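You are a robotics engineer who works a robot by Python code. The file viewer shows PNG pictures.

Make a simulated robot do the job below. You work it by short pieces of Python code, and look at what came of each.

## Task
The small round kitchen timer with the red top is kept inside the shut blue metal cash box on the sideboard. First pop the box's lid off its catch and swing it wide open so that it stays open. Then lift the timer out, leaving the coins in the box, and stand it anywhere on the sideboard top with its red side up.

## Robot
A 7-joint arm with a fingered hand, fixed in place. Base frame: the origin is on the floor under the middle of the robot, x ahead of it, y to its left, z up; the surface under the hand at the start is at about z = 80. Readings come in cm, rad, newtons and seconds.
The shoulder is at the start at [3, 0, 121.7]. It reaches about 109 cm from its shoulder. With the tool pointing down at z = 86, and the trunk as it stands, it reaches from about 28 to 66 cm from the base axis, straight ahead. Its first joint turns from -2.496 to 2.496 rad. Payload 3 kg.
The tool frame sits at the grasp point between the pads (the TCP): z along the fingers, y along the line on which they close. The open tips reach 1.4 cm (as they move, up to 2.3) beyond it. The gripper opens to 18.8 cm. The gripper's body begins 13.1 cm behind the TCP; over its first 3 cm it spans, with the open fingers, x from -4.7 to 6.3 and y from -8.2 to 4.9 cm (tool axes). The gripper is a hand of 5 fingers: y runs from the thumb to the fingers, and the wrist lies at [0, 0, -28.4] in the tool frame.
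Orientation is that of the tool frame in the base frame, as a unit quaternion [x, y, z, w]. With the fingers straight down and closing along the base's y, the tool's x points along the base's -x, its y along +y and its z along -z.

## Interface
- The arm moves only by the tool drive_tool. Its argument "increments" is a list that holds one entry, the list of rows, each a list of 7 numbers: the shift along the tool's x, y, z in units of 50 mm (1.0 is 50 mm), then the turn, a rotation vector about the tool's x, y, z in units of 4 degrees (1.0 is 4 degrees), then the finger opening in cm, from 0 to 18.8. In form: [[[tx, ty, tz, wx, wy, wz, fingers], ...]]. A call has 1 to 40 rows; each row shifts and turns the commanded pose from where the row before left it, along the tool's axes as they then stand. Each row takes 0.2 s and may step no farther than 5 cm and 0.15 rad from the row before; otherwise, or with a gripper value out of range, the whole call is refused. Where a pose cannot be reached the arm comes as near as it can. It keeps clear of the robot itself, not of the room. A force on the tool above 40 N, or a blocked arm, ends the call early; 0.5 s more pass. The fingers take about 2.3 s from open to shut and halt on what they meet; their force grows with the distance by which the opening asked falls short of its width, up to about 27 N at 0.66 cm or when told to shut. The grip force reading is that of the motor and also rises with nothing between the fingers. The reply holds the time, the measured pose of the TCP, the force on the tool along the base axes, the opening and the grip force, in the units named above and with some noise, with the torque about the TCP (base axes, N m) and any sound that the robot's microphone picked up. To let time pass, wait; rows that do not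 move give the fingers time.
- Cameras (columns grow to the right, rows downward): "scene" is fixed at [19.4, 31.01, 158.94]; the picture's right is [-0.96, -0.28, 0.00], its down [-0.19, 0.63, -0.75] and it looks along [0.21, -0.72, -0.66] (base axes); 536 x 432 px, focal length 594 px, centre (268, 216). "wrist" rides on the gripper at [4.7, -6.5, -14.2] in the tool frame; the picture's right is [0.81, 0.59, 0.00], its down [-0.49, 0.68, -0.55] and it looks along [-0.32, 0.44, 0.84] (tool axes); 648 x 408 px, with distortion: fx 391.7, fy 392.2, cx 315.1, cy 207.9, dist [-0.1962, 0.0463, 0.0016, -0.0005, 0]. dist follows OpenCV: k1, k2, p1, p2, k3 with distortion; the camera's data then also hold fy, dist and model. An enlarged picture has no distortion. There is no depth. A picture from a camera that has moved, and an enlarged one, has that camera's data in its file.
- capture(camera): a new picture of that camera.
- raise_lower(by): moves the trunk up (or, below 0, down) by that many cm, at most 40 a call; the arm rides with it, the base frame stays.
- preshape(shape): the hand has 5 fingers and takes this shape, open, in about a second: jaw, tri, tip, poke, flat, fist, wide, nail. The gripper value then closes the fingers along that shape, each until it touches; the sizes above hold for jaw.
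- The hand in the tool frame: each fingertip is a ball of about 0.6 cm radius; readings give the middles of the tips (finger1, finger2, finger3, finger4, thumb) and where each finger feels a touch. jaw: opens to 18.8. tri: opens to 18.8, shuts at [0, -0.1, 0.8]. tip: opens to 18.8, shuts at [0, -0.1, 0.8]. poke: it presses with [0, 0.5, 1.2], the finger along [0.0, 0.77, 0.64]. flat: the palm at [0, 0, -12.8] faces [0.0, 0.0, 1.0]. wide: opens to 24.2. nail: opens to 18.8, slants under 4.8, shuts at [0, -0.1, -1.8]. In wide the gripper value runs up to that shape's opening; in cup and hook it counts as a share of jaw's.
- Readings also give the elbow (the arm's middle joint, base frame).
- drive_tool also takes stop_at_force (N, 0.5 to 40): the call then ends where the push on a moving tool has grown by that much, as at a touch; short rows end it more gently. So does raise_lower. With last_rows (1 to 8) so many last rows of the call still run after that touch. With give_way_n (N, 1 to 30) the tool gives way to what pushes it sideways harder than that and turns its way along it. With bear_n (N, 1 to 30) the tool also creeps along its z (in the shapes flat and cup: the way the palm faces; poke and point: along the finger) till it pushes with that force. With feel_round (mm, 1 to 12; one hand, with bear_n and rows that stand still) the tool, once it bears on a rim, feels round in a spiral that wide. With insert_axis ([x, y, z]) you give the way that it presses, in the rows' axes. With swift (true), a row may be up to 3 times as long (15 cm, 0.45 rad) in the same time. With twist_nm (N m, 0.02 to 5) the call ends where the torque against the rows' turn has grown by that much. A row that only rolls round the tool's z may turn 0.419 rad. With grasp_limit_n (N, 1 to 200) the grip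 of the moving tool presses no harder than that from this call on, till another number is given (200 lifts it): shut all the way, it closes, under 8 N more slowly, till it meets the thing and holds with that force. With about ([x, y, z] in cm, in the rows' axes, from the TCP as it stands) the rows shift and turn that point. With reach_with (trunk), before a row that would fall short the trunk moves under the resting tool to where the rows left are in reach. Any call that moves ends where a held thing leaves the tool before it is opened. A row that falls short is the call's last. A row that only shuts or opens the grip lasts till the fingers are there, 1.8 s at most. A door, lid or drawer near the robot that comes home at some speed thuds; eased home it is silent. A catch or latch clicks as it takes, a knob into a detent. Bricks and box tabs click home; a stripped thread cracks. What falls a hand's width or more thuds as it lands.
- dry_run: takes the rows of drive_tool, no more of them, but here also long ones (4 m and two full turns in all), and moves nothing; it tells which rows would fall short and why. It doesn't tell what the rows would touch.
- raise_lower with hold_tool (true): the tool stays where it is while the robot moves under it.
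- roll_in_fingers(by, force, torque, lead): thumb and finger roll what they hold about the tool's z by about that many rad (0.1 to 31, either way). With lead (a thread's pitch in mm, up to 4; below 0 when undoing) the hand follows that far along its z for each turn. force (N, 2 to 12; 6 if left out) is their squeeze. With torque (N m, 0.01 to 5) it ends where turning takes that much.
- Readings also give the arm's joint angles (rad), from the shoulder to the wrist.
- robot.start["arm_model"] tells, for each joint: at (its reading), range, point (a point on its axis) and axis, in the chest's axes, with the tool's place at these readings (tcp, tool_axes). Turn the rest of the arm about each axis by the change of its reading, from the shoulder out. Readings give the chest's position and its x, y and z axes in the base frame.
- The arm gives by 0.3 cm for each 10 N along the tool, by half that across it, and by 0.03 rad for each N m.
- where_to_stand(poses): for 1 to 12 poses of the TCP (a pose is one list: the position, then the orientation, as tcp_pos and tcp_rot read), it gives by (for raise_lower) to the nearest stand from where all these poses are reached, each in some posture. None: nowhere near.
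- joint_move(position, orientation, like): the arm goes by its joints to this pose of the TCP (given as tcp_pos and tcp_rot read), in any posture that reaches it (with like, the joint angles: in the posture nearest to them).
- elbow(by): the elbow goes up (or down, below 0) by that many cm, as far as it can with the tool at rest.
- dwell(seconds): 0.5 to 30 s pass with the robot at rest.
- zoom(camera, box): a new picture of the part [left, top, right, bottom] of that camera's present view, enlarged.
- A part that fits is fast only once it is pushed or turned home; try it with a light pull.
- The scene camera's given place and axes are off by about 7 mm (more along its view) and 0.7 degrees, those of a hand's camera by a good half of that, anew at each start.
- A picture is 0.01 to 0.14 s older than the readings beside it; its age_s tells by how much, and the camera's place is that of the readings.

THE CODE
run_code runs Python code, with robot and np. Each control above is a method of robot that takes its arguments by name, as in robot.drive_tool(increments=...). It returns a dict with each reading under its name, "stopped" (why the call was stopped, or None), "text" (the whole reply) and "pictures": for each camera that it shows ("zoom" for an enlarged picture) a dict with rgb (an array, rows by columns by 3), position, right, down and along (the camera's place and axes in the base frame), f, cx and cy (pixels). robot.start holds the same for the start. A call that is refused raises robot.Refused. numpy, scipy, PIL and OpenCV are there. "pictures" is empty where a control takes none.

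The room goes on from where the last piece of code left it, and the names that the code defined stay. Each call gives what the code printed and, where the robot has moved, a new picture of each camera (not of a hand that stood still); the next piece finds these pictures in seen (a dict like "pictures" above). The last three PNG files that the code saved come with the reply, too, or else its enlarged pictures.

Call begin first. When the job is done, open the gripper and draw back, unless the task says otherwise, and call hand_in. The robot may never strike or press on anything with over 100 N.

Request:
begin()

```text
The code runs in /workdir/runs/start0.
clock: 0.0
tcp_pos: [20.43, -42.33, 113.25]
tcp_rot: [0.0, 1.0, 0.0, 0.0]
wrist_force: [-0.1, 0.7, -1.0]
torque: [0.0, -0.01, -0.01]
opening: 18.77
grip_force: 0.0
shape: jaw
fingertips: [[9.51, -3.06, 0.83], [5.88, 8.13, 0.78], [-5.9, 8.1, 0.81], [-9.48, -3.06, 0.79], [0.0, -9.96, 0.84]]
joint angles: [0.829, 0.183, 0.37, 0.375, -0.712, 0.358, -2.454]
elbow: [10.05, -29.71, 157.61]
trunk travel left (down, up): [-32.5, 16.5]
chest position: [-0.05, -0.01, 130.24]
chest axes: [[1.0, 0.0002, 0.0], [-0.0002, 1.0, 0.0], [0.0, 0.0, 1.0]]
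at 0 s; pictures: scene, wrist
```

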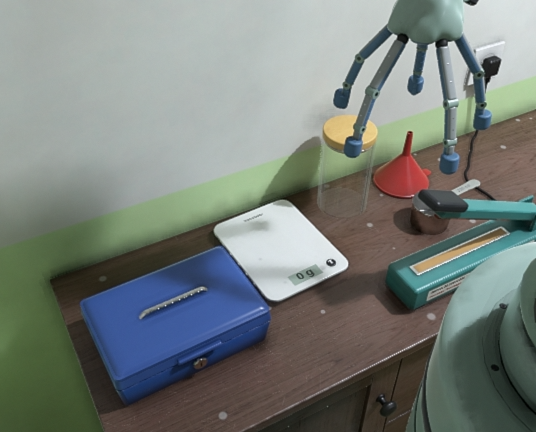

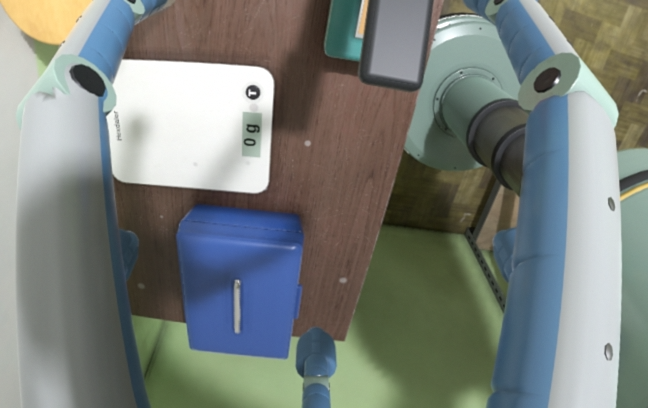

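```python
print(robot.start.keys())
print(robot.start['arm_model'])
for k,v in robot.start['pictures'].items():
    print(k,{a:b for a,b in v.items() if a!='rgb'})
z=robot.zoom(camera='scene',box=[60,230,290,415])
print({a:b for a,b in z['pictures']['zoom'].items() if a!='rgb'})
z2=robot.zoom(camera='scene',box=[160,325,250,395])
z3=robot.zoom(camera='wrist',box=[140,190,380,370])
```

```text
dict_keys(['stopped', 'text', 'clock', 'tcp_pos', 'tcp_rot', 'wrist_force', 'torque', 'opening', 'grip_force', 'shape', 'fingertips', 'joint angles', 'elbow', 'trunk travel left (down, up)', 'chest position', 'chest axes', 'pictures', 'arm_model'])
{'at': [0.82955, 0.18239, 0.36949, 0.37542, -0.71262, 0.35849, -2.45341], 'range': [[-2.46091, 2.46091], [-0.41888, 0.64577], [-0.62832, 0.62832], [-0.29671, 0.64577], [-2.86234, 2.86234], [-0.68068, 0.68068], [-3.00197, 3.00197]], 'point': [[3.0, 0.0, -8.5], [5.2, -2.41, 11.62], [7.7, -8.38, 21.63], [10.08, -29.67, 27.3], [13.47, -33.79, 24.42], [20.49, -42.34, 11.49], [20.49, -42.34, 5.49]], 'axis': [[0.0, 0.0, -1.0], [2.2128, 2.0258, 0.0], [1.1533, -1.2598, -1.0406], [3.1271, 0.9621, 2.3012], [0.5588, -0.6795, -0.4753], [2.3171, 1.9055, 0.0], [-0.0001, 0.0002, -1.0]], 'slides': [False, False, False, False, False, False, False], 'tcp': [20.49, -42.33, -16.89], 'tool_axes': [[-1.0, -0.0001, 0.0001], [-0.0001, 1.0, 0.0002], [-0.0001, 0.0002, -1.0]]}
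scene {'position': array([ 19.4 ,  31.01, 158.94]), 'right': array([-0.9597, -0.2812,  0.    ]), 'down': array([-0.186 ,  0.6348, -0.7499]), 'along': array([ 0.2108, -0.7197, -0.6615]), 'f': 593.5, 'cx': 268.0, 'cy': 216.0, 'age_s': 0.121}
wrist {'position': array([ 15.65, -48.88, 127.46]), 'right': array([-0.8094,  0.5872, -0.0016]), 'down': array([0.4914, 0.6788, 0.5456]), 'along': array([ 0.3215,  0.4409, -0.838 ]), 'f': 391.7, 'cx': 315.1, 'cy': 207.9, 'fy': 392.2, 'dist': array([-0.1962,  0.0463,  0.0016, -0.0005,  0.    ]), 'model': 'radial', 'age_s': 0.111}
{'position': array([ 19.4 ,  31.01, 158.94]), 'right': array([-0.9597, -0.2812,  0.    ]), 'down': array([-0.186 ,  0.6348, -0.7499]), 'along': array([ 0.2108, -0.7197, -0.6615]), 'f': 1383.0, 'cx': 484.7, 'cy': -32.2, 'age_s': 0.121}
at 0 s; pictures: 002_zoom.png, 003_zoom.png, 004_zoom.png
```

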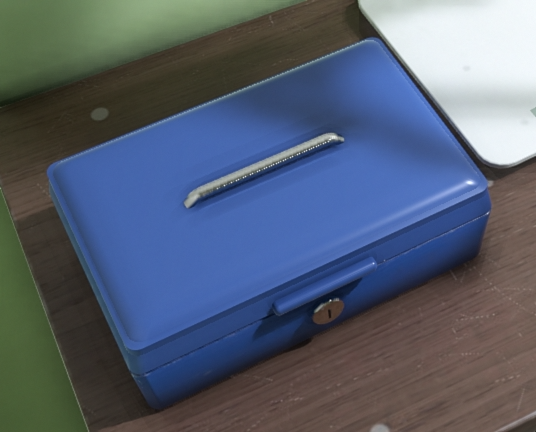

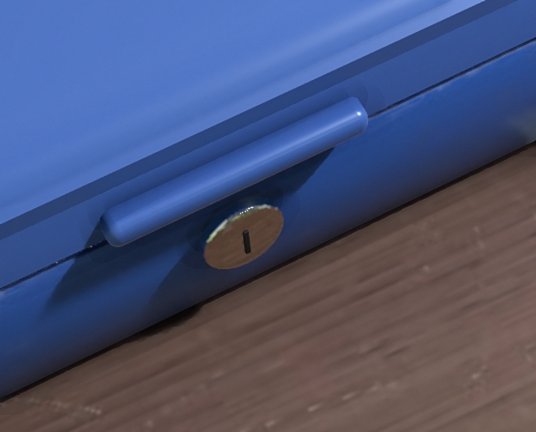

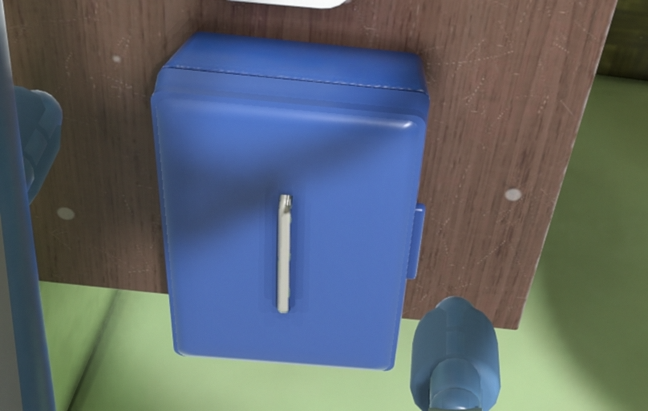

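```python
import cv2
from scipy.spatial.transform import Rotation as Rot
from PIL import Image
np.set_printoptions(precision=2,suppress=True)
def ray(p,u,v):
    if 'dist' in p and p.get('dist') is not None:
        K=np.array([[p['f'],0,p['cx']],[0,p.get('fy',p['f']),p['cy']],[0,0,1]])
        x,y=cv2.undistortPointsIter(np.array([[[u,v]]],float),K,np.array(p['dist'],float),None,None,(3,100,1e-9))[0,0]
    else:
        x=(u-p['cx'])/p['f'];y=(v-p['cy'])/p['f']
    d=np.array(p['along'])+x*np.array(p['right'])+y*np.array(p['down'])
    return np.array(p['position'],float),d/np.linalg.norm(d)
def onz(p,u,v,z):
    o,d=ray(p,u,v);return o+d*(z-o[2])/d[2]
def tri(*obs):
    A=np.zeros((3,3));b=np.zeros(3);rs=[ray(*o) for o in obs]
    for o,d in rs:
        M=np.eye(3)-np.outer(d,d);A+=M;b+=M@o
    X=np.linalg.solve(A,b)
    return X,[round(float(np.linalg.norm(np.cross(X-o,d))),2) for o,d in rs]
def proj(p,X):
    X=np.array(X,float)-p['position'];x=X@p['right'];y=X@p['down'];z=X@p['along'];x/=z;y/=z
    if p.get('dist') is not None:
        k1,k2,p1,p2,k3=p['dist'];r2=x*x+y*y;c=1+k1*r2+k2*r2*r2+k3*r2**3
        x,y=x*c+2*p1*x*y+p2*(r2+2*x*x),y*c+p1*(r2+2*y*y)+2*p2*x*y
    return np.array([p['cx']+p['f']*x,p['cy']+p.get('fy',p['f'])*y])
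S=z['pictures']['zoom'];S2=z2['pictures']['zoom'];W=z3['pictures']['zoom']
S0=robot.start['pictures']['scene'];W0=robot.start['pictures']['wrist']
for n,a,b in [('handle near scale',(340,138),(286,196)),('handle far',(188,203),(282,312)),('tab near',(375,263),(421,207)),('tab far',(278,311),(413,277)),('lid front near',(478,186),(418,120)),('lid front far',(132,345),(390,367)),('lid back near',(375,40),(157,95)),('lid back far',(52,165),(178,353)),('seam front near',(490,211),(427,93)),('spot',(380,429),(513,194)),('spot2',(99,114),(66,213))]:
    print(n,tri((S,*a),(W,*b)))
for n,a in [('table corner back',(51,279)),('front edge',(270,424)),('front edge2',(432,341)),('left edge',(103,430)),('back',(318,192))]:
    print(n,onz(S0,*a,80))
for a in [(520,329),(40,281),(615,5)]:
    print(onz(W,*a,80))
```

```text
handle near scale (array([ 45.84, -25.45,  89.26]), [0.21, 0.21])
handle far (array([ 53.24, -17.53,  89.39]), [0.1, 0.1])
tab near (array([ 40.87, -18.08,  87.06]), [0.16, 0.16])
tab far (array([ 45.38, -13.01,  87.12]), [0.12, 0.12])
lid front near (array([ 36.  , -24.86,  88.32]), [0.25, 0.25])
lid front far (array([51.96, -7.41, 88.59]), [0.3, 0.3])
lid back near (array([ 47.  , -35.47,  88.65]), [0.21, 0.21])
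lid back far (array([ 63.29, -18.14,  88.88]), [0.26, 0.26])
seam front near (array([ 35.28, -24.86,  86.09]), [0.14, 0.14])
spot (array([ 38.14, -10.51,  81.07]), [0.18, 0.18])
spot2 (array([ 67.28, -29.08,  81.13]), [0.28, 0.28])
table corner back [ 77.13 -27.52  80.  ]
front edge [ 31.56 -11.54  80.  ]
front edge2 [ 10.39 -32.93  80.  ]
left edge [54.18 -3.94 80.  ]
back [ 36.59 -65.17  80.  ]
[46.91  4.13 80.  ]
[ 76.16 -24.67  80.  ]
[ 23.55 -19.83  80.  ]
at 0 s; pictures: none, as the robot has not moved
```

```python
last=robot.start
def pose(r=None):
    r=r or last
    return np.array(r['tcp_pos'],float),Rot.from_quat(r['tcp_rot'])
def show(r):
    global last
    last=r
    print({k:r[k] for k in r if k in('stopped','clock','tcp_pos','tcp_rot','wrist_force','torque','opening','grip_force','joint angles','elbow')})
    ex={k:r[k] for k in r if k not in('stopped','text','clock','tcp_pos','tcp_rot','wrist_force','torque','opening','grip_force','shape','fingertips','joint angles','elbow','trunk travel left (down, up)','chest position','chest axes','pictures','arm_model')}
    if ex: print('   ',ex)
    return r
def rows_path(p0,R0,targets,g,step=2.5,rstep=0.1):
    rows=[];p=np.array(p0,float);R=R0
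    for (p1,R1) in targets:
        p1=np.array(p1,float)
        rv=(R.inv()*R1).as_rotvec()
        n=int(max(1,np.ceil(np.linalg.norm(p1-p)/step-1e-6),np.ceil(np.linalg.norm(rv)/rstep-1e-6)))
        dp=(p1-p)/n
        for i in range(n):
            rows.append([*(R.inv().apply(dp)/5),*(np.degrees(rv/n)/4),g])
            R=R*Rot.from_rotvec(rv/n);p=p+dp
    return [[float(x) for x in r] for r in rows]
def Rzy(zv,yv):
    zv=np.array(zv,float);zv/=np.linalg.norm(zv);yv=np.array(yv,float);yv=yv-zv*(yv@zv);yv/=np.linalg.norm(yv)
    return Rot.from_matrix(np.column_stack([np.cross(yv,zv),yv,zv]))
UP=np.array([0,0,1.])
U=np.array([0.68,0.733,0]);U/=np.linalg.norm(U)
H=np.array([U[1],-U[0],0])   # into the box, front to back
def Rtilt(a,h=None):
    h=H if h is None else h
    a=np.radians(a);return Rzy(np.cos(a)*h-np.sin(a)*UP,np.sin(a)*h+np.cos(a)*UP)
tab=np.array([43.1,-15.5,87.0])
r=robot.preshape(shape='poke');print(r['text']);last=r
for a in (40,50,60,75,90):
    R=Rtilt(a)
    ps=[[*map(float,p),*map(float,R.as_quat())] for p in (tab-3*H-1.5*UP,tab+8*UP+2*H,tab+15*UP+12*H,tab+13*UP+20*H)]
    print(a,robot.where_to_stand(poses=ps)['text'])
robot.capture(camera='scene');
```

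```text
clock: 1.6
tcp_pos: [20.42, -42.33, 113.25]
tcp_rot: [0.0, 1.0, 0.0, 0.0]
wrist_force: [-0.4, 0.0, -0.4]
torque: [-0.02, 0.0, 0.0]
opening: 0.01
grip_force: 0.0
shape: poke
fingertips: [[1.37, -0.42, -4.84], [0.73, 1.13, -4.68], [-0.78, 1.12, -4.67], [-1.34, -0.61, -4.85], [0.0, 0.69, 0.72]]
joint angles: [0.829, 0.182, 0.37, 0.375, -0.712, 0.358, -2.454]
elbow: [10.05, -29.71, 157.61]
trunk travel left (down, up): [-32.5, 16.5]
chest position: [-0.05, -0.01, 130.24]
chest axes: [[1.0, 0.0, 0.0], [0.0, 1.0, 0.0], [0.0, 0.0, 1.0]]
40 by: 0.0
50 by: 0.0
60 by: 0.0
75 by: 0.0
90 by: 0.0
at 2 s; pictures: scene, wrist
```

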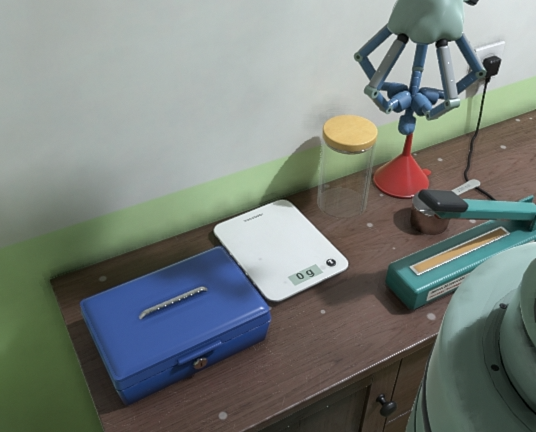

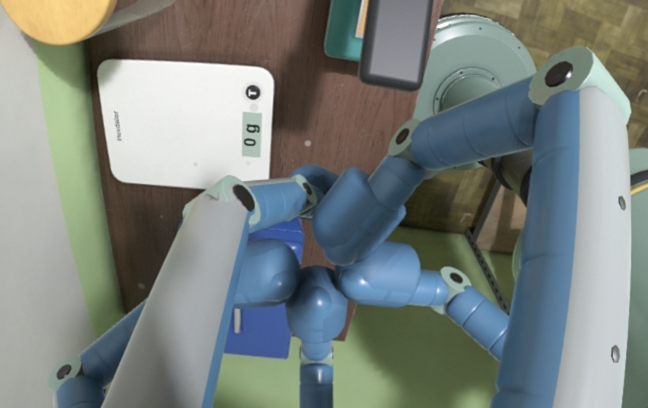

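```python
robot.zoom(camera='scene',box=[345,20,495,141])
r=robot.preshape(shape='jaw');show(r)
p0,R0=pose()
R=Rtilt(60)
tgt=tab-6*H+17*UP
rows=rows_path(p0,R0,[(tgt,R)],18.8,step=4,rstep=0.14)
print(len(rows))
print(robot.dry_run(increments=[rows])['text'])
```

```text
{'stopped': None, 'clock': 2.5, 'tcp_pos': [20.42, -42.33, 113.25], 'tcp_rot': [0.0, 1.0, 0.0, 0.0], 'wrist_force': [0.0, 0.1, -0.1], 'torque': [0.05, 0.01, -0.01], 'opening': 17.11, 'grip_force': 0.1, 'joint angles': [0.829, 0.182, 0.37, 0.375, -0.712, 0.358, -2.454], 'elbow': [10.05, -29.71, 157.61]}
17
would fall short: row 10, 11, 12, 13, 14, 15, 16, 17 (row 10: joint 4 at its end (1 is at the shoulder); short by 1.2 cm and 0.07 rad; the last pose is in reach with the trunk moved by 15.0 cm; with reach_with the robot looks for a place from which the rows are in reach)
fingertips at the last pose, as now bent (base frame): [[43.5, -2.9, 101.9], [48.1, -12.1, 107.4], [40.2, -20.7, 107.3], [30.6, -16.8, 101.8], [32.7, -5.8, 98.4]]
at 3 s; pictures: scene, wrist, 013_zoom.png
```

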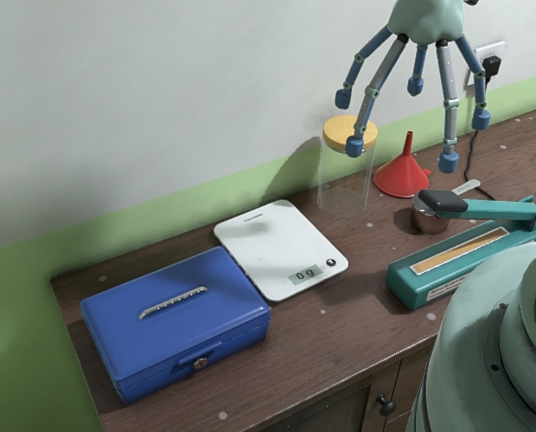

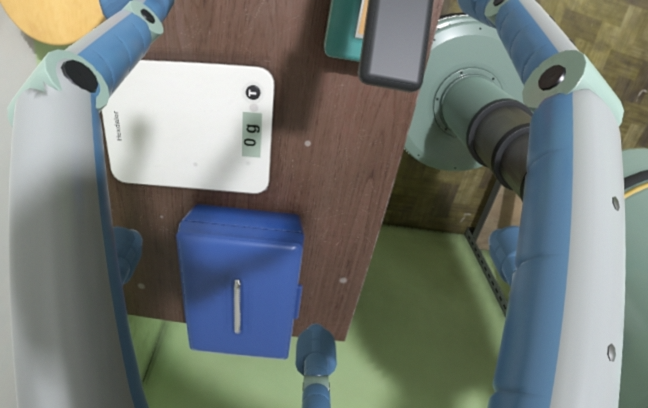

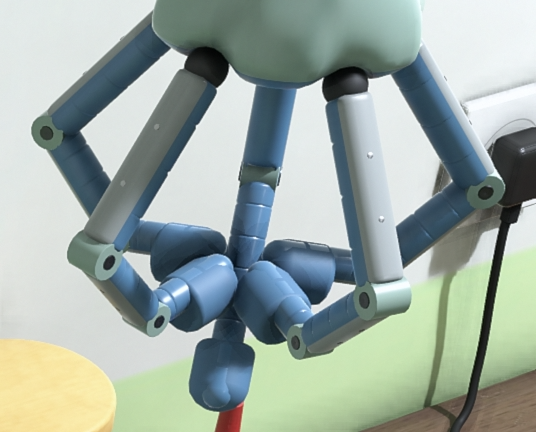

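```python
am=robot.start['arm_model']
AT=np.array(am['at']);RG=np.array(am['range']);PT=np.array(am['point']);AX=np.array(am['axis'])
T0=np.array(am['tcp']);TA=np.array(am['tool_axes']).T
def fk(q,chz):
    R=np.eye(3);t=np.zeros(3);pts=[]
    for i in range(7):
        pts.append(R@PT[i]+t)
        Ri=Rot.from_rotvec(AX[i]*(q[i]-AT[i])).as_matrix()
        t=t+R@(PT[i]-Ri@PT[i]);R=R@Ri
    c=np.array([-0.05,-0.01,chz])
    return R@T0+t+c,Rot.from_matrix(R@TA),np.array(pts)+c
from scipy.optimize import least_squares
def ik(p,R,chz,q0,w=0.02):
    def f(q):
        a,b,_=fk(q,chz)
        return np.r_[a-p,30*(b.inv()*R).as_rotvec(),w*(q-q0)*np.linalg.norm(AX,axis=1)]
    s=least_squares(f,np.clip(q0,RG[:,0]+1e-3,RG[:,1]-1e-3),bounds=(RG[:,0],RG[:,1]))
    return s.x,np.linalg.norm(s.fun[:6])
print(fk(AT,130.24))
for chz in (130.24,138,145):
  for a in (50,60,75):
    R=Rtilt(a);q=AT.copy()
    print(chz,a)
    for p in (tab-6*H+17*UP,tab-3*H-1.5*UP,tab+8*UP+2*H,tab+15*UP+12*H,tab+13*UP+20*H):
        q,e=ik(p,R,chz,q);print('   ',q,round(e,2),fk(q,chz)[2][3])
```

```text
(array([ 20.44, -42.34, 113.35]), Rotation.from_matrix(array([[-1., -0., -0.],
                            [-0.,  1.,  0.],
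                            [ 0.,  0., -1.]])), array([[  2.95,  -0.01, 121.74],
       [  5.15,  -2.42, 141.86],
       [  7.65,  -8.39, 151.87],
       [ 10.03, -29.68, 157.54],
       [ 13.42, -33.8 , 154.66],
       [ 20.44, -42.35, 141.73],
       [ 20.44, -42.35, 135.73]]))
130.24 50
    [-0.07  0.39  0.63  0.6   0.04 -0.44 -0.56] 0.0 [ 28.33 -18.19 137.65]
    [-0.42  0.54  0.45  0.4   0.21 -0.25  0.08] 0.0 [ 33.59  -4.68 128.89]
    [-0.06  0.43  0.42  0.47  0.2  -0.28 -0.27] 0.0 [ 33.7  -14.32 137.11]
    [ 0.13  0.35  0.37  0.44  0.43 -0.19 -0.63] 0.0 [ 32.08 -18.83 144.23]
    [ 0.16  0.39  0.32  0.34  0.76 -0.08 -0.9 ] 0.0 [ 32.97 -18.3  141.38]
130.24 60
    [ 0.05  0.35  0.63  0.6   0.22 -0.37 -0.77] 0.0 [ 26.29 -21.17 140.33]
    [-0.31  0.49  0.51  0.4   0.17 -0.17 -0.16] 0.0 [ 32.93  -9.51 131.99]
    [ 0.03  0.4   0.45  0.46  0.34 -0.2  -0.56] 0.0 [ 31.9  -17.61 139.71]
    [ 0.19  0.33  0.37  0.43  0.84 -0.12 -1.08] 0.0 [ 30.72 -20.45 145.58]
    [ 0.21  0.39  0.3   0.35  1.53 -0.06 -1.66] 0.0 [ 32.47 -19.32 141.82]
130.24 75
    [ 0.18  0.3   0.51  0.57  0.7  -0.25 -1.04] 0.0 [ 26.63 -22.88 145.66]
    [-0.11  0.46  0.5   0.39  0.64 -0.07 -0.81] 0.0 [ 31.57 -15.04 134.36]
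    [ 0.14  0.37  0.43  0.45  0.98 -0.11 -1.23] 0.0 [ 30.42 -20.34 141.65]
    [ 0.14  0.33  0.43  0.41  1.77 -0.13 -2.05] 0.0 [ 30.18 -20.32 145.2 ]
    [ 0.14  0.42  0.25  0.27  2.78 -0.17 -2.75] 0.0 [ 34.61 -16.01 139.15]
138 50
    [-0.24  0.44  0.63  0.53  0.01 -0.38 -0.35] 0.0 [ 30.14 -13.91 142.27]
    [-0.42  0.63  0.28  0.31  0.49 -0.18  0.18] 0.0 [ 31.38  -0.61 129.68]
    [-0.14  0.51  0.32  0.39  0.28 -0.23 -0.04] 0.0 [ 34.93  -8.94 138.75]
    [ 0.07  0.43  0.31  0.38  0.39 -0.15 -0.4 ] 0.0 [ 34.32 -15.49 145.72]
    [ 0.13  0.48  0.27  0.27  0.83 -0.05 -0.81] 0.0 [ 33.61 -15.86 141.79]
138 60
    [-0.09  0.4   0.63  0.53  0.13 -0.31 -0.59] 0.0 [ 28.38 -17.9  144.65]
    [-0.28  0.59  0.29  0.32  0.37 -0.12  0.1 ] 0.0 [ 33.11  -4.34 132.7 ]
    [-0.02  0.48  0.31  0.4   0.35 -0.15 -0.23] 0.0 [ 34.83 -12.42 141.74]
    [ 0.18  0.41  0.27  0.38  0.78 -0.08 -0.81] 0.0 [ 33.59 -17.79 147.6 ]
    [ 0.27  0.47  0.19  0.29  1.77 -0.04 -1.7 ] 0.0 [ 33.23 -17.69 142.36]
138 75
    [ 0.05  0.36  0.63  0.51  0.54 -0.21 -1.06] 0.0 [ 26.17 -21.21 147.19]
    [-0.27  0.56  0.44  0.3   0.81  0.02 -0.65] 0.0 [ 32.04  -9.26 135.41]
    [ 0.07  0.45  0.38  0.39  1.02 -0.05 -1.11] 0.0 [ 32.49 -17.04 143.56]
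    [ 0.15  0.41  0.33  0.37  1.99 -0.07 -2.09] 0.0 [ 32.69 -18.44 147.52]
    [ 0.27  0.49  0.12  0.25  2.86 -0.13 -2.66] 1.54 [ 34.19 -15.55 140.97]
145 50
    [-0.5   0.5   0.63  0.45  0.06 -0.3  -0.09] 0.0 [ 31.48  -7.21 146.08]
    [-0.    0.65  0.08  0.27  0.67 -0.16 -0.07] 4.27 [ 30.2   -5.04 134.74]
    [ 0.07  0.59  0.08  0.32  0.56 -0.19 -0.05] 0.0 [ 33.13  -7.49 139.23]
    [ 0.19  0.51  0.13  0.32  0.56 -0.13 -0.3 ] 0.0 [ 34.59 -13.24 146.08]
    [ 0.23  0.58  0.15  0.18  1.42 -0.03 -1.22] 0.0 [ 30.7  -14.55 139.82]
145 60
    [-0.29  0.46  0.63  0.46  0.09 -0.23 -0.35] 0.0 [ 30.53 -12.58 148.49]
    [ 0.05  0.65  0.09  0.25  0.72 -0.09 -0.2 ] 1.89 [ 29.84  -6.79 134.77]
    [ 0.15  0.55  0.09  0.32  0.59 -0.12 -0.18] 0.0 [ 33.99 -10.32 142.14]
    [ 0.24  0.49  0.16  0.31  0.9  -0.05 -0.75] 0.0 [ 33.96 -15.82 148.  ]
    [ 0.29  0.59  0.09  0.17  2.57 -0.07 -2.32] 0.0 [ 30.29 -14.   138.65]
145 75
    [-0.11  0.42  0.63  0.45  0.5  -0.14 -0.91] 0.0 [ 28.51 -17.41 150.78]
    [ 0.14  0.65  0.12  0.24  1.62 -0.   -1.24] 0.29 [ 28.68 -10.44 134.86]
    [ 0.28  0.53  0.11  0.33  1.35 -0.02 -1.11] 0.0 [ 32.92 -15.12 144.07]
    [ 0.3   0.49  0.11  0.33  2.46 -0.04 -2.26] 0.0 [ 33.87 -16.33 148.22]
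    [ 0.41  0.56  0.01  0.19  2.86 -0.13 -2.58] 3.56 [ 31.25 -15.19 141.12]
at 3 s; pictures: none, as the robot has not moved
```

```python
print('sealer handle',tri((S0,423,194),(W0,390,82)))
r=robot.raise_lower(by=4);show(r)
p0,R0=pose()
R=Rtilt(65)
tgt=tab+0*H+16*UP
mid=np.array([38,-27,113.])
Rm=R0*Rot.from_rotvec((R0.inv()*R).as_rotvec()*0.55)
rows=rows_path(p0,R0,[(mid,Rm),(tgt,R)],18.8,step=3,rstep=0.12)
print(len(rows))
d=robot.dry_run(increments=[rows]);print(d['text'])
```

```text
sealer handle (array([ 16.07, -40.96, 103.09]), [0.43, 0.43])
{'stopped': None, 'clock': 3.8, 'tcp_pos': [20.51, -42.37, 117.33], 'tcp_rot': [0.0, 1.0, 0.0, 0.0], 'wrist_force': [-0.1, 0.1, -0.2], 'torque': [0.0, 0.0, 0.02], 'opening': 18.76, 'grip_force': 0.0, 'joint angles': [0.826, 0.182, 0.374, 0.375, -0.719, 0.36, -2.452], 'elbow': [9.78, -29.71, 161.3]}
20
every row is in reach
fingertips at the last pose, as now bent (base frame): [[47.7, -6.8, 100.9], [52.7, -16.3, 105.6], [44.7, -25.0, 105.6], [34.7, -20.8, 100.9], [36.6, -9.5, 98.1]]
at 4 s; pictures: scene, wrist
```

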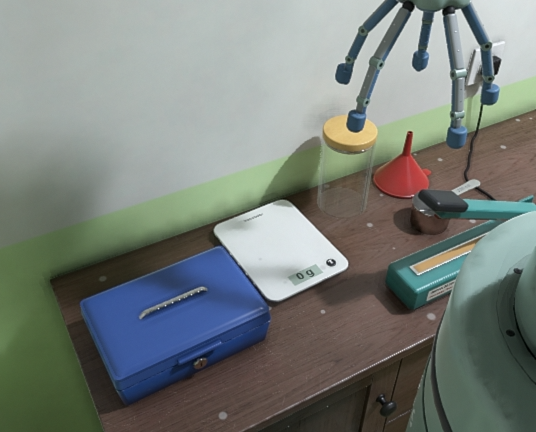

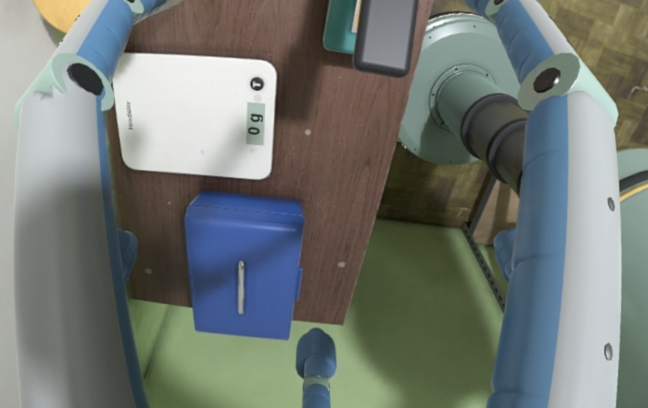

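```python
W1=seen['wrist']
r=robot.drive_tool(increments=[rows]);show(r)
```

```text
{'stopped': None, 'clock': 8.1, 'tcp_pos': [42.98, -15.43, 102.78], 'tcp_rot': [0.896, 0.39, 0.083, 0.196], 'wrist_force': [0.4, -0.4, -0.4], 'torque': [-0.01, 0.02, 0.01], 'opening': 18.76, 'grip_force': 0.1, 'joint angles': [0.18, 0.244, 0.216, 0.62, 0.672, -0.229, -0.442], 'elbow': [32.05, -11.33, 151.22]}
    {"joints allow a turn about the tool's z of": [4.014, -5.061]}
at 8 s; pictures: scene, wrist
```

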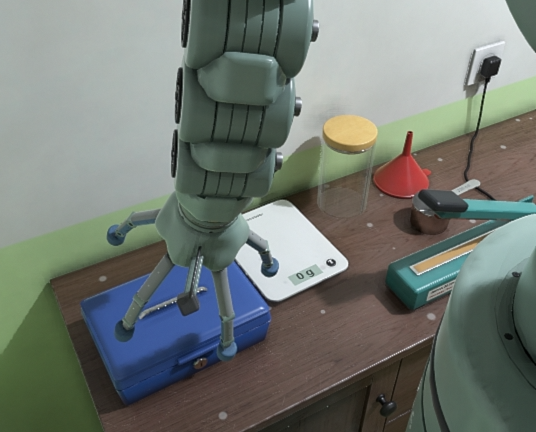

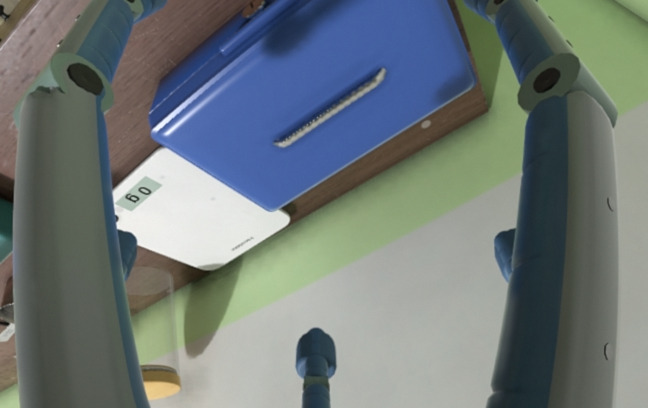

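```python
W2=seen['wrist']
def go(targets,g,step=2.5,rstep=0.1,dry=False,pad=0,**kw):
    p0,R0=pose()
    rows=rows_path(p0,R0,targets,g,step,rstep)+[[0,0,0,0,0,0,float(g)]]*pad
    d=robot.dry_run(increments=[rows])
    if dry or 'every row is in reach' not in d['text']:
        print('DRY',len(rows),d['text']);return None
    r=robot.drive_tool(increments=[rows],**kw);show(r);return r
r=go([(tab-9*H+6*UP,Rtilt(60))],18.8)
```

```text
DRY 6 would fall short: row 2, 3, 4, 5, 6 (row 2: joint 4 at its end (1 is at the shoulder); short by 1.0 cm and 0.017 rad; the last pose is in reach with the trunk moved by 5.0 cm; with reach_with the robot looks for a place from which the rows are in reach)
fingertips at the last pose, as now bent (base frame): [[41.4, -0.9, 90.9], [46.1, -10.1, 96.5], [38.1, -18.8, 96.5], [28.5, -14.9, 90.8], [30.6, -3.8, 87.4]]
at 8 s; pictures: scene, wrist
```

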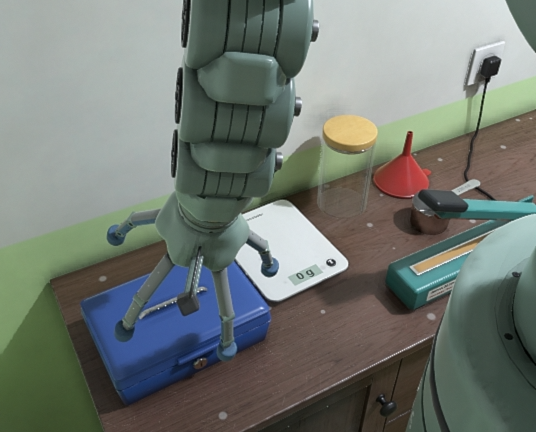

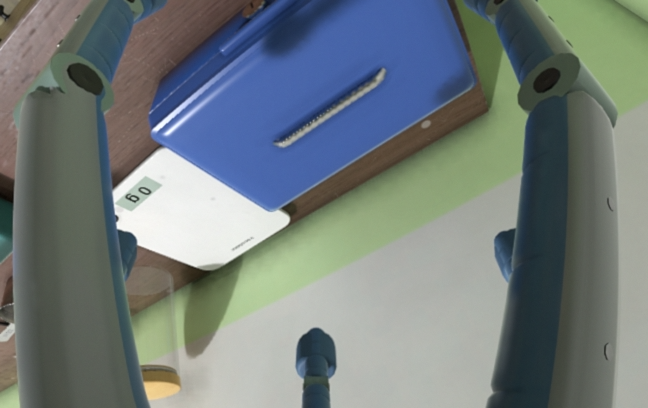

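```python
r=robot.raise_lower(by=3,hold_tool=True);show(r);print(r['chest position'])
r=go([(tab-3*H+9*UP,Rtilt(65)),(tab-7*H+5*UP,Rtilt(62))],18.8)
```

```text
{'stopped': None, 'clock': 10.4, 'tcp_pos': [42.93, -15.43, 102.78], 'tcp_rot': [0.895, 0.391, 0.086, 0.197], 'wrist_force': [0.2, 0.2, -0.1], 'torque': [0.0, 0.02, -0.01], 'opening': 18.76, 'grip_force': 0.1, 'joint angles': [0.185, 0.244, 0.236, 0.621, 0.66, -0.237, -0.471], 'elbow': [31.64, -11.55, 151.53]}
    {'out of reach, approached as far as the arm can': 'row 1'}
[0.07, 0.08, 133.79]
{'stopped': None, 'clock': 12.0, 'tcp_pos': [38.16, -10.84, 92.19], 'tcp_rot': [0.888, 0.389, 0.097, 0.223], 'wrist_force': [-0.4, 0.5, 0.1], 'torque': [0.01, 0.02, 0.0], 'opening': 18.76, 'grip_force': 0.0, 'joint angles': [0.019, 0.415, 0.353, 0.635, 0.218, -0.41, -0.131], 'elbow': [33.49, -9.67, 137.67]}
    {"joints allow a turn about the tool's z of": [2.793, -4.189]}
at 12 s; pictures: scene, wrist
```

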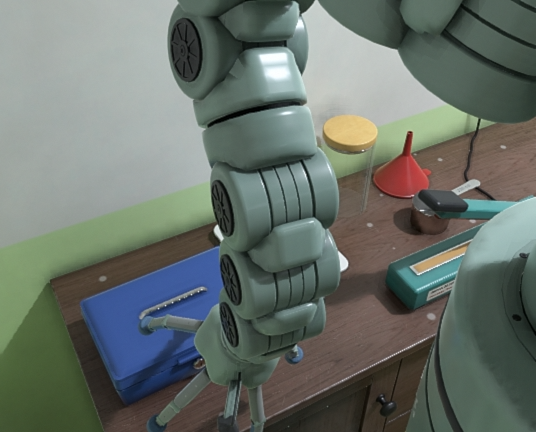

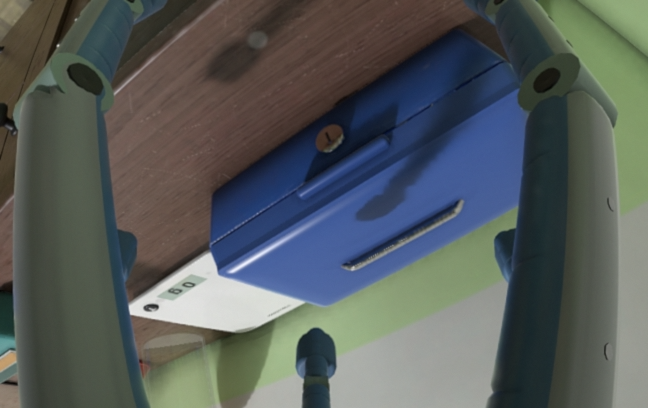

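```python
W3=seen['wrist']
Wz=robot.zoom(camera='wrist',box=[270,100,420,215])['pictures']['zoom']
Wz2=robot.zoom(camera='wrist',box=[180,20,560,320])['pictures']['zoom']
print({a:b for a,b in Wz.items() if a!='rgb'})
```

```text
{'position': array([ 32.17,   1.04, 101.45]), 'right': array([0.93, 0.24, 0.28]), 'down': array([-0.09, -0.59,  0.8 ]), 'along': array([ 0.36, -0.77, -0.53]), 'f': 1357.3, 'cx': 215.7, 'cy': 385.7, 'age_s': 0.112}
at 12 s; pictures: 028_zoom.png, 029_zoom.png
```

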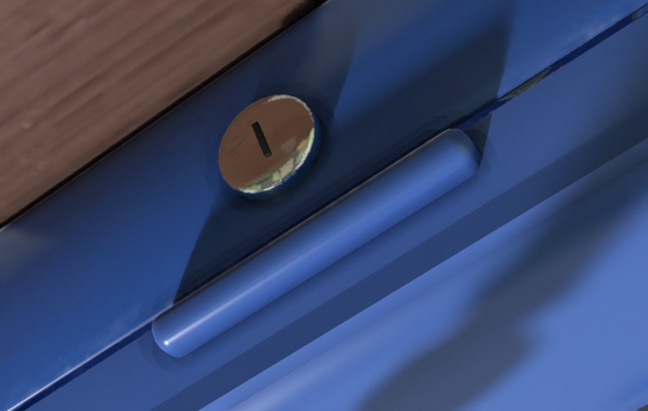

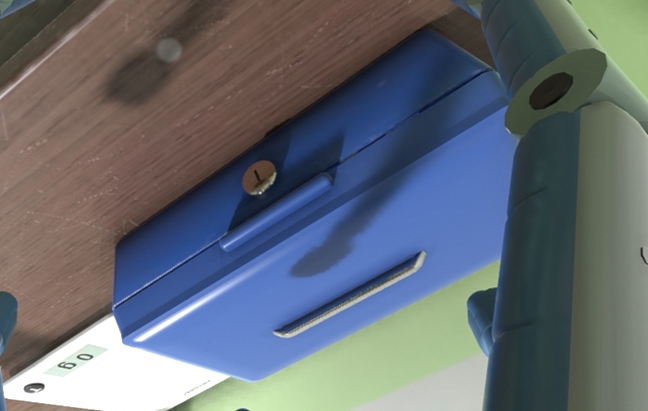

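```python
def box(X):
    X=np.array(X)-tab;return np.array([X@H,X@U,X[2]+tab[2]])
def T(n,*o):
    X,e=tri(*o);print(n,X,'HUz',box(X),e);return X
T('spot',(W,513,194),(Wz2,169,50));T('spot+scene',(W,513,194),(Wz2,169,50),(S,380,429))
T('handle near',(W,286,196),(Wz2,277,334),(W2,276,144))
T('handle far',(W,282,312),(Wz2,423,254),(W2,384,70))
T('tab near end',(W,420,206),(Wz,163,341))
T('tab far end',(W,412,278),(Wz,468,145))
T('tab near end s',(S2,361,110),(Wz,163,341))
T('tab far end s',(S2,111,232),(Wz,468,145))
T('key',(S2,246,241),(Wz,262,139))
T('key',(W2,251,8),(Wz,262,139))
T('seam near',(W,427,93),(Wz2,113,308))
T('hilite',(W,409,124),(Wz2,137,341))
T('bottom near',(W,418,56),(Wz2,116,244))
T('back near',(W,157,95),(Wz2,250,381),(W2,275,211))
T('back far',(W,178,353),(W2,476,84))
T('spot2',(W,66,213),(W2,426,124))
```

```text
spot [ 37.75 -10.7   81.26] HUz [-7.18 -0.12 81.26] [0.09, 0.09]
spot+scene [ 37.96 -10.61  81.17] HUz [-7.09  0.09 81.17] [0.06, 0.3, 0.35]
handle near [ 45.41 -25.54  89.3 ] HUz [ 8.52 -5.79 89.3 ] [0.12, 0.15, 0.06]
handle far [ 52.66 -17.75  89.33] HUz [ 8.54  4.85 89.33] [0.37, 0.31, 0.09]
tab near end [ 40.53 -18.27  87.08] HUz [-0.   -3.78 87.08] [0.13, 0.13]
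tab far end [ 44.96 -13.26  87.26] HUz [-0.16  2.91 87.26] [0.24, 0.24]
tab near end s [ 40.91 -18.59  86.69] HUz [ 0.5  -3.76 86.69] [0.33, 0.33]
tab far end s [ 45.93 -14.15  85.92] HUz [ 1.16  2.91 85.92] [0.3, 0.3]
key [ 43.36 -16.35  83.44] HUz [ 0.76 -0.45 83.44] [0.36, 0.36]
key [ 42.97 -16.4   83.67] HUz [ 0.51 -0.75 83.67] [0.0, 0.0]
seam near [ 35.02 -24.92  86.17] HUz [  0.48 -12.4   86.17] [0.07, 0.07]
hilite [ 36.14 -25.1   88.55] HUz [  1.42 -11.77  88.55] [0.09, 0.09]
bottom near [ 35.91 -24.89  81.25] HUz [  1.11 -11.77  81.25] [0.12, 0.12]
back near [ 46.69 -35.51  88.63] HUz [ 16.24 -12.23  88.63] [0.08, 0.41, 0.35]
back far [ 62.63 -18.3   88.9 ] HUz [16.22 11.23 88.9 ] [0.15, 0.15]
spot2 [ 66.35 -29.23  81.41] HUz [26.39  5.75 81.41] [0.15, 0.15]
at 12 s; pictures: none, as the robot has not moved
```

```python
r=robot.preshape(shape='poke');show(r);print(r['fingertips'],r['chest position'])
BALL=np.array([0,0.69,0.72])
def P(h,u,z): return np.array([tab[0],tab[1],0])+h*H+u*U+z*UP
def ballpose(h,u,z,a):
    R=Rtilt(a);return (P(h,u,z)-R.apply(BALL),R)
def ball(r=None):
    p,R=pose(r);return box(p+R.apply(np.array((r or last)['fingertips'][4])))
print(ball())
go([ballpose(-3,1.2,85.2,52)],0,dry=True)
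go([ballpose(-3,1.2,85.2,52),ballpose(0,1.2,85.2,52),ballpose(0.5,1.2,90,52),ballpose(4,1.2,97,52),ballpose(10,1.2,101,52),ballpose(20,1.2,101,52)],0,dry=True)
```

```text
{'stopped': None, 'clock': 13.6, 'tcp_pos': [38.09, -10.75, 92.03], 'tcp_rot': [0.889, 0.389, 0.097, 0.222], 'wrist_force': [-0.5, -0.2, 0.4], 'torque': [0.01, 0.01, -0.02], 'opening': 0.01, 'grip_force': 0.0, 'joint angles': [0.017, 0.415, 0.354, 0.635, 0.222, -0.41, -0.131], 'elbow': [33.93, -9.8, 137.6]}
[[1.49, -0.54, -4.92], [0.95, 1.19, -4.69], [-0.76, 1.09, -4.5], [-1.32, -0.49, -4.92], [0.03, 0.34, 0.84]] [-0.03, -0.05, 135.76]
[-6.21  0.11 91.45]
DRY 3 every row is in reach
fingertips at the last pose, as now bent (base frame): [[39.4, -8.6, 88.9], [40.1, -10.0, 89.8], [38.9, -11.2, 89.6], [37.5, -10.6, 88.9], [41.4, -12.4, 84.9]]
DRY 18 every row is in reach
fingertips at the last pose, as now bent (base frame): [[56.2, -24.2, 104.7], [57.0, -25.6, 105.6], [55.8, -26.8, 105.4], [54.3, -26.3, 104.7], [58.3, -28.1, 100.7]]
at 14 s; pictures: scene, wrist
```

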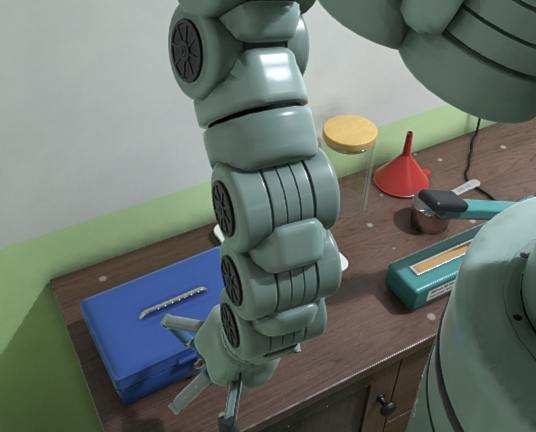

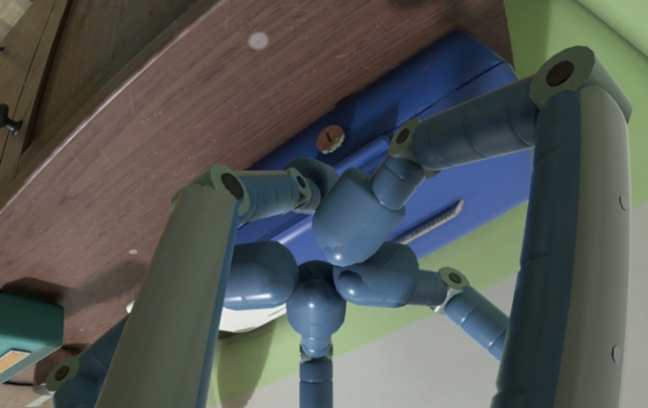

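```python
r=go([ballpose(-3,1.2,85.2,52)],0,step=1.5,pad=2,stop_at_force=5)
print(r['text']);print(ball())
```

```text
{'stopped': None, 'clock': 17.1, 'tcp_pos': [40.97, -11.94, 85.34], 'tcp_rot': [0.866, 0.378, 0.13, 0.3], 'wrist_force': [-0.1, -0.5, -0.2], 'torque': [-0.04, -0.01, 0.03], 'opening': 0.01, 'grip_force': 0.0, 'joint angles': [-0.401, 0.527, 0.483, 0.538, 0.112, -0.414, 0.113], 'elbow': [33.84, -2.2, 129.24]}
    {'mean force': [0.08, 0.11, -0.4], "joints allow a turn about the tool's z of": [2.967, -3.665]}
clock: 17.1
tcp_pos: [40.97, -11.94, 85.34]
tcp_rot: [0.866, 0.378, 0.13, 0.3]
wrist_force: [-0.1, -0.5, -0.2]
mean force: [0.08, 0.11, -0.4]
torque: [-0.04, -0.01, 0.03]
opening: 0.01
grip_force: 0.0
shape: poke
fingertips: [[1.52, -0.5, -5.16], [0.91, 1.24, -5.12], [-0.86, 1.13, -5.0], [-1.5, -0.5, -5.06], [0.05, 0.0, 0.71]]
joint angles: [-0.401, 0.527, 0.483, 0.538, 0.112, -0.414, 0.113]
elbow: [33.84, -2.2, 129.24]
joints allow a turn about the tool's z of: [2.967, -3.665]
trunk travel left (down, up): [-38.2, 10.8]
chest position: [-0.03, -0.02, 135.76]
chest axes: [[1.0, 0.0, 0.0], [0.0, 1.0, -0.0003], [0.0, 0.0003, 1.0]]
[-3.54  1.21 84.78]
at 17 s; pictures: scene, wrist
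```

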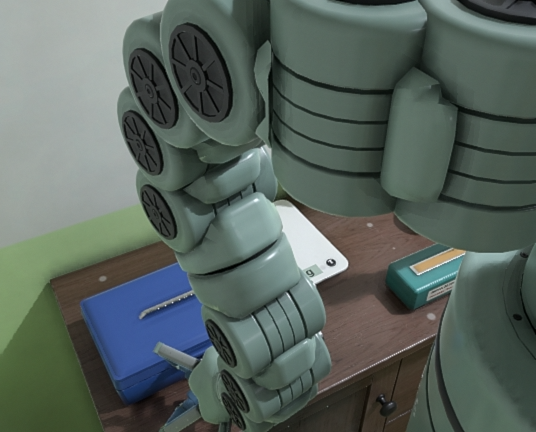

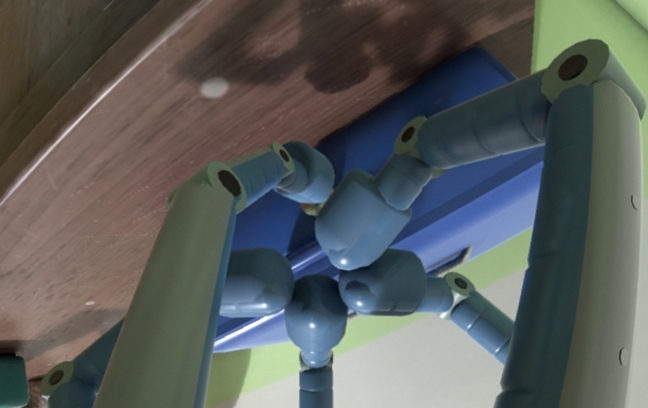

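```python
BALL=np.array([0.03,0.0,0.75])
r=go([ballpose(-1.2,1.4,84.9,52)],0,step=0.6,pad=1,stop_at_force=2);print(ball())
if not r['stopped']:
    r=go([ballpose(0.8,1.4,84.9,52)],0,step=0.1,stop_at_force=1.5);print(ball(),r['text'])
```

```text
{'stopped': None, 'clock': 18.5, 'tcp_pos': [42.83, -13.35, 85.52], 'tcp_rot': [0.867, 0.378, 0.129, 0.298], 'wrist_force': [-0.6, -0.1, -0.7], 'torque': [0.03, 0.01, 0.02], 'opening': 0.01, 'grip_force': 0.0, 'joint angles': [-0.363, 0.522, 0.476, 0.522, 0.11, -0.391, 0.08], 'elbow': [34.5, -3.79, 129.87]}
    {"joints allow a turn about the tool's z of": [2.967, -3.665]}
[-1.22  1.44 84.96]
{'stopped': "stopped in row 15: the force on the tool changed by as much as was asked; the commanded pose now lies on the row's line, as far along as the tool got", 'clock': 22.0, 'tcp_pos': [43.71, -14.32, 85.66], 'tcp_rot': [0.867, 0.378, 0.129, 0.299], 'wrist_force': [-1.0, 1.0, -0.2], 'torque': [0.0, -0.01, -0.01], 'opening': 0.01, 'grip_force': 0.0, 'joint angles': [-0.34, 0.52, 0.473, 0.513, 0.106, -0.379, 0.061], 'elbow': [34.54, -4.36, 130.38]}
    {'touch': [None, None, None, None, [-0.01, 0.33, 0.97]], "joints allow a turn about the tool's z of": [2.967, -3.491], 'stopped in row 15': "the force on the tool changed by as much as was asked; the commanded pose now lies on the row's line, as far along as the tool got"}
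[ 0.16  1.26 85.01] clock: 22.0
tcp_pos: [43.71, -14.32, 85.66]
tcp_rot: [0.867, 0.378, 0.129, 0.299]
wrist_force: [-1.0, 1.0, -0.2]
torque: [0.0, -0.01, -0.01]
opening: 0.01
grip_force: 0.0
shape: poke
fingertips: [[1.52, -0.5, -5.16], [0.91, 1.24, -5.12], [-0.86, 1.13, -5.0], [-1.5, -0.5, -5.06], [-0.02, 0.0, 0.83]]
touch: [-, -, -, -, [-0.01, 0.33, 0.97]]
joint angles: [-0.34, 0.52, 0.473, 0.513, 0.106, -0.379, 0.061]
elbow: [34.54, -4.36, 130.38]
joints allow a turn about the tool's z of: [2.967, -3.491]
trunk travel left (down, up): [-38.2, 10.8]
chest position: [-0.04, -0.05, 135.76]
chest axes: [[1.0, 0.0, 0.0001], [0.0, 1.0, 0.0], [-0.0001, 0.0, 1.0]]
stopped in row 15: the force on the tool changed by as much as was asked; the commanded pose now lies on the row's line, as far along as the tool got
at 22 s; pictures: scene, wrist
```

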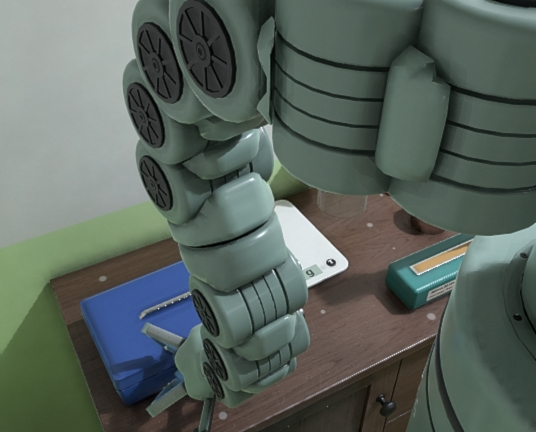

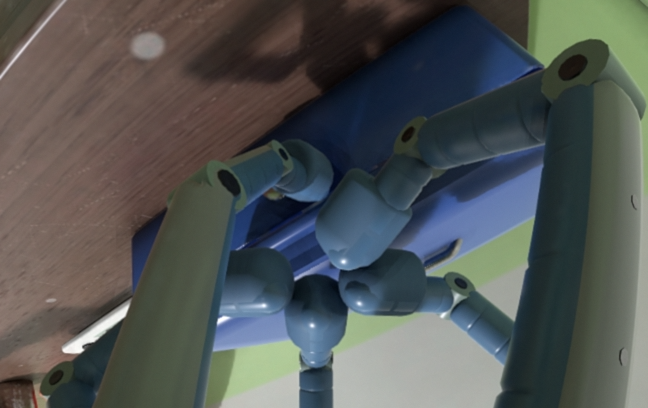

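```python
BALL=np.array([0.0,0.0,0.8])
r=go([ballpose(0.05,1.3,85.1,52),ballpose(0.05,1.3,86.6,52)],0,step=0.1,stop_at_force=3);print(ball(),r['text'])
```

```text
{'stopped': "stopped in row 9: the force on the tool changed by as much as was asked; the commanded pose now lies on the row's line, as far along as the tool got", 'clock': 24.4, 'tcp_pos': [43.63, -14.28, 86.05], 'tcp_rot': [0.867, 0.378, 0.129, 0.298], 'wrist_force': [0.3, 0.7, -2.5], 'torque': [0.01, 0.01, 0.01], 'opening': 0.01, 'grip_force': 0.0, 'joint angles': [-0.319, 0.513, 0.473, 0.52, 0.105, -0.384, 0.038], 'elbow': [34.65, -4.6, 130.58]}
    {'touch': [None, None, None, None, [0.06, 0.22, 0.59]], "joints allow a turn about the tool's z of": [2.967, -3.491], 'stopped in row 9': "the force on the tool changed by as much as was asked; the commanded pose now lies on the row's line, as far along as the tool got"}
[-0.09  1.3  85.35] clock: 24.4
tcp_pos: [43.63, -14.28, 86.05]
tcp_rot: [0.867, 0.378, 0.129, 0.298]
wrist_force: [0.3, 0.7, -2.5]
torque: [0.01, 0.01, 0.01]
opening: 0.01
grip_force: 0.0
shape: poke
fingertips: [[1.52, -0.5, -5.16], [0.91, 1.24, -5.12], [-0.86, 1.13, -5.0], [-1.5, -0.5, -5.06], [0.05, -0.15, 0.77]]
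touch: [-, -, -, -, [0.06, 0.22, 0.59]]
joint angles: [-0.319, 0.513, 0.473, 0.52, 0.105, -0.384, 0.038]
elbow: [34.65, -4.6, 130.58]
joints allow a turn about the tool's z of: [2.967, -3.491]
trunk travel left (down, up): [-38.2, 10.8]
chest position: [-0.02, -0.05, 135.76]
chest axes: [[1.0, 0.0, -0.0001], [0.0, 1.0, 0.0], [0.0001, 0.0, 1.0]]
stopped in row 9: the force on the tool changed by as much as was asked; the commanded pose now lies on the row's line, as far along as the tool got
at 24 s; pictures: scene, wrist
```

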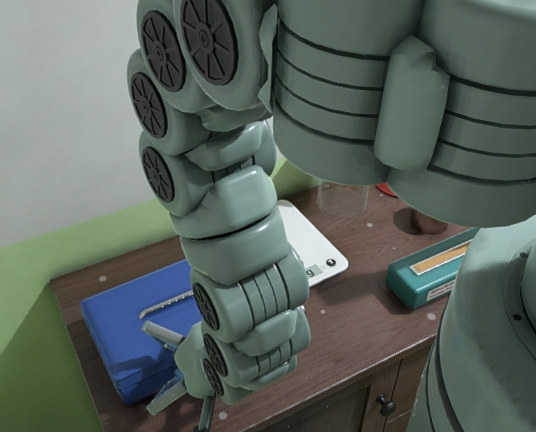

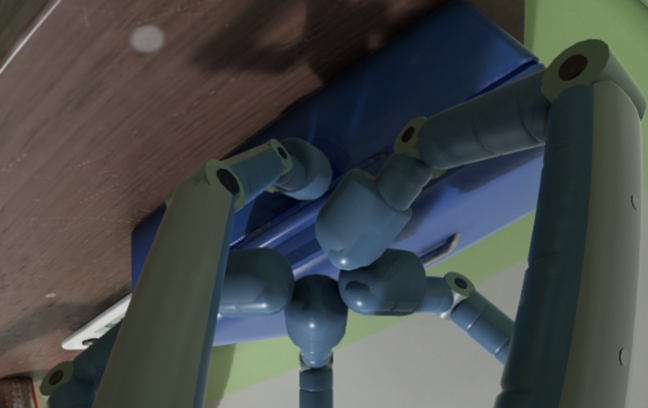

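```python
def step(dh,du,dz,g=0,n=1,pad=2,quiet=True,**kw):
    global last
    p,R=pose()
    d=R.inv().apply(dh*H+du*U+dz*UP)/5/n
    rows=[[*map(float,d),0,0,0,float(g)]]*n+[[0,0,0,0,0,0,float(g)]]*pad
    r=robot.drive_tool(increments=[rows],**kw);last=r
    return r
def FH(r):
    f=np.array(r.get('mean force',r['wrist_force']));return np.array([f@H,f@U,f[2]])
def extra(r):
    return {k:r[k] for k in r if k not in('text','clock','tcp_pos','tcp_rot','wrist_force','torque','opening','grip_force','shape','fingertips','joint angles','elbow','trunk travel left (down, up)','chest position','chest axes','pictures','arm_model','mean force',"joints allow a turn about the tool's z of") and r[k] is not None}
for i in range(6):
    r=step(0.01,0,0.2,pad=3,stop_at_force=10)
    print(ball(),FH(r),extra(r))
    if FH(r)[2]<-9: break
robot.zoom(camera='scene',box=[60,230,290,415]);
```

```text
[-0.11  1.43 85.56] [-0.93  0.38 -2.86] {'touch': [None, None, None, None, [-0.06, 0.11, 0.77]]}
[ 0.05  1.46 85.73] [-0.51  0.28 -3.03] {'touch': [None, None, None, None, [-0.03, 0.19, 0.72]]}
[-0.02  1.2  86.25] [-1.44  0.2  -1.91] {'touch': [None, None, None, None, [-0.09, 0.3, 0.37]]}
[ 0.16  1.29 86.07] [-1.02  0.29 -2.07] {'touch': [None, None, None, None, [0.0, 0.32, 0.4]]}
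[ 0.07  1.27 86.37] [-0.33  0.09 -2.31] {'touch': [None, None, None, None, [0.03, 0.27, 0.36]]}
[-0.    1.29 86.69] [-0.65 -0.03 -2.22] {'touch': [None, None, None, None, [0.06, 0.31, 0.39]]}
at 31 s; pictures: scene, wrist, 051_zoom.png
```

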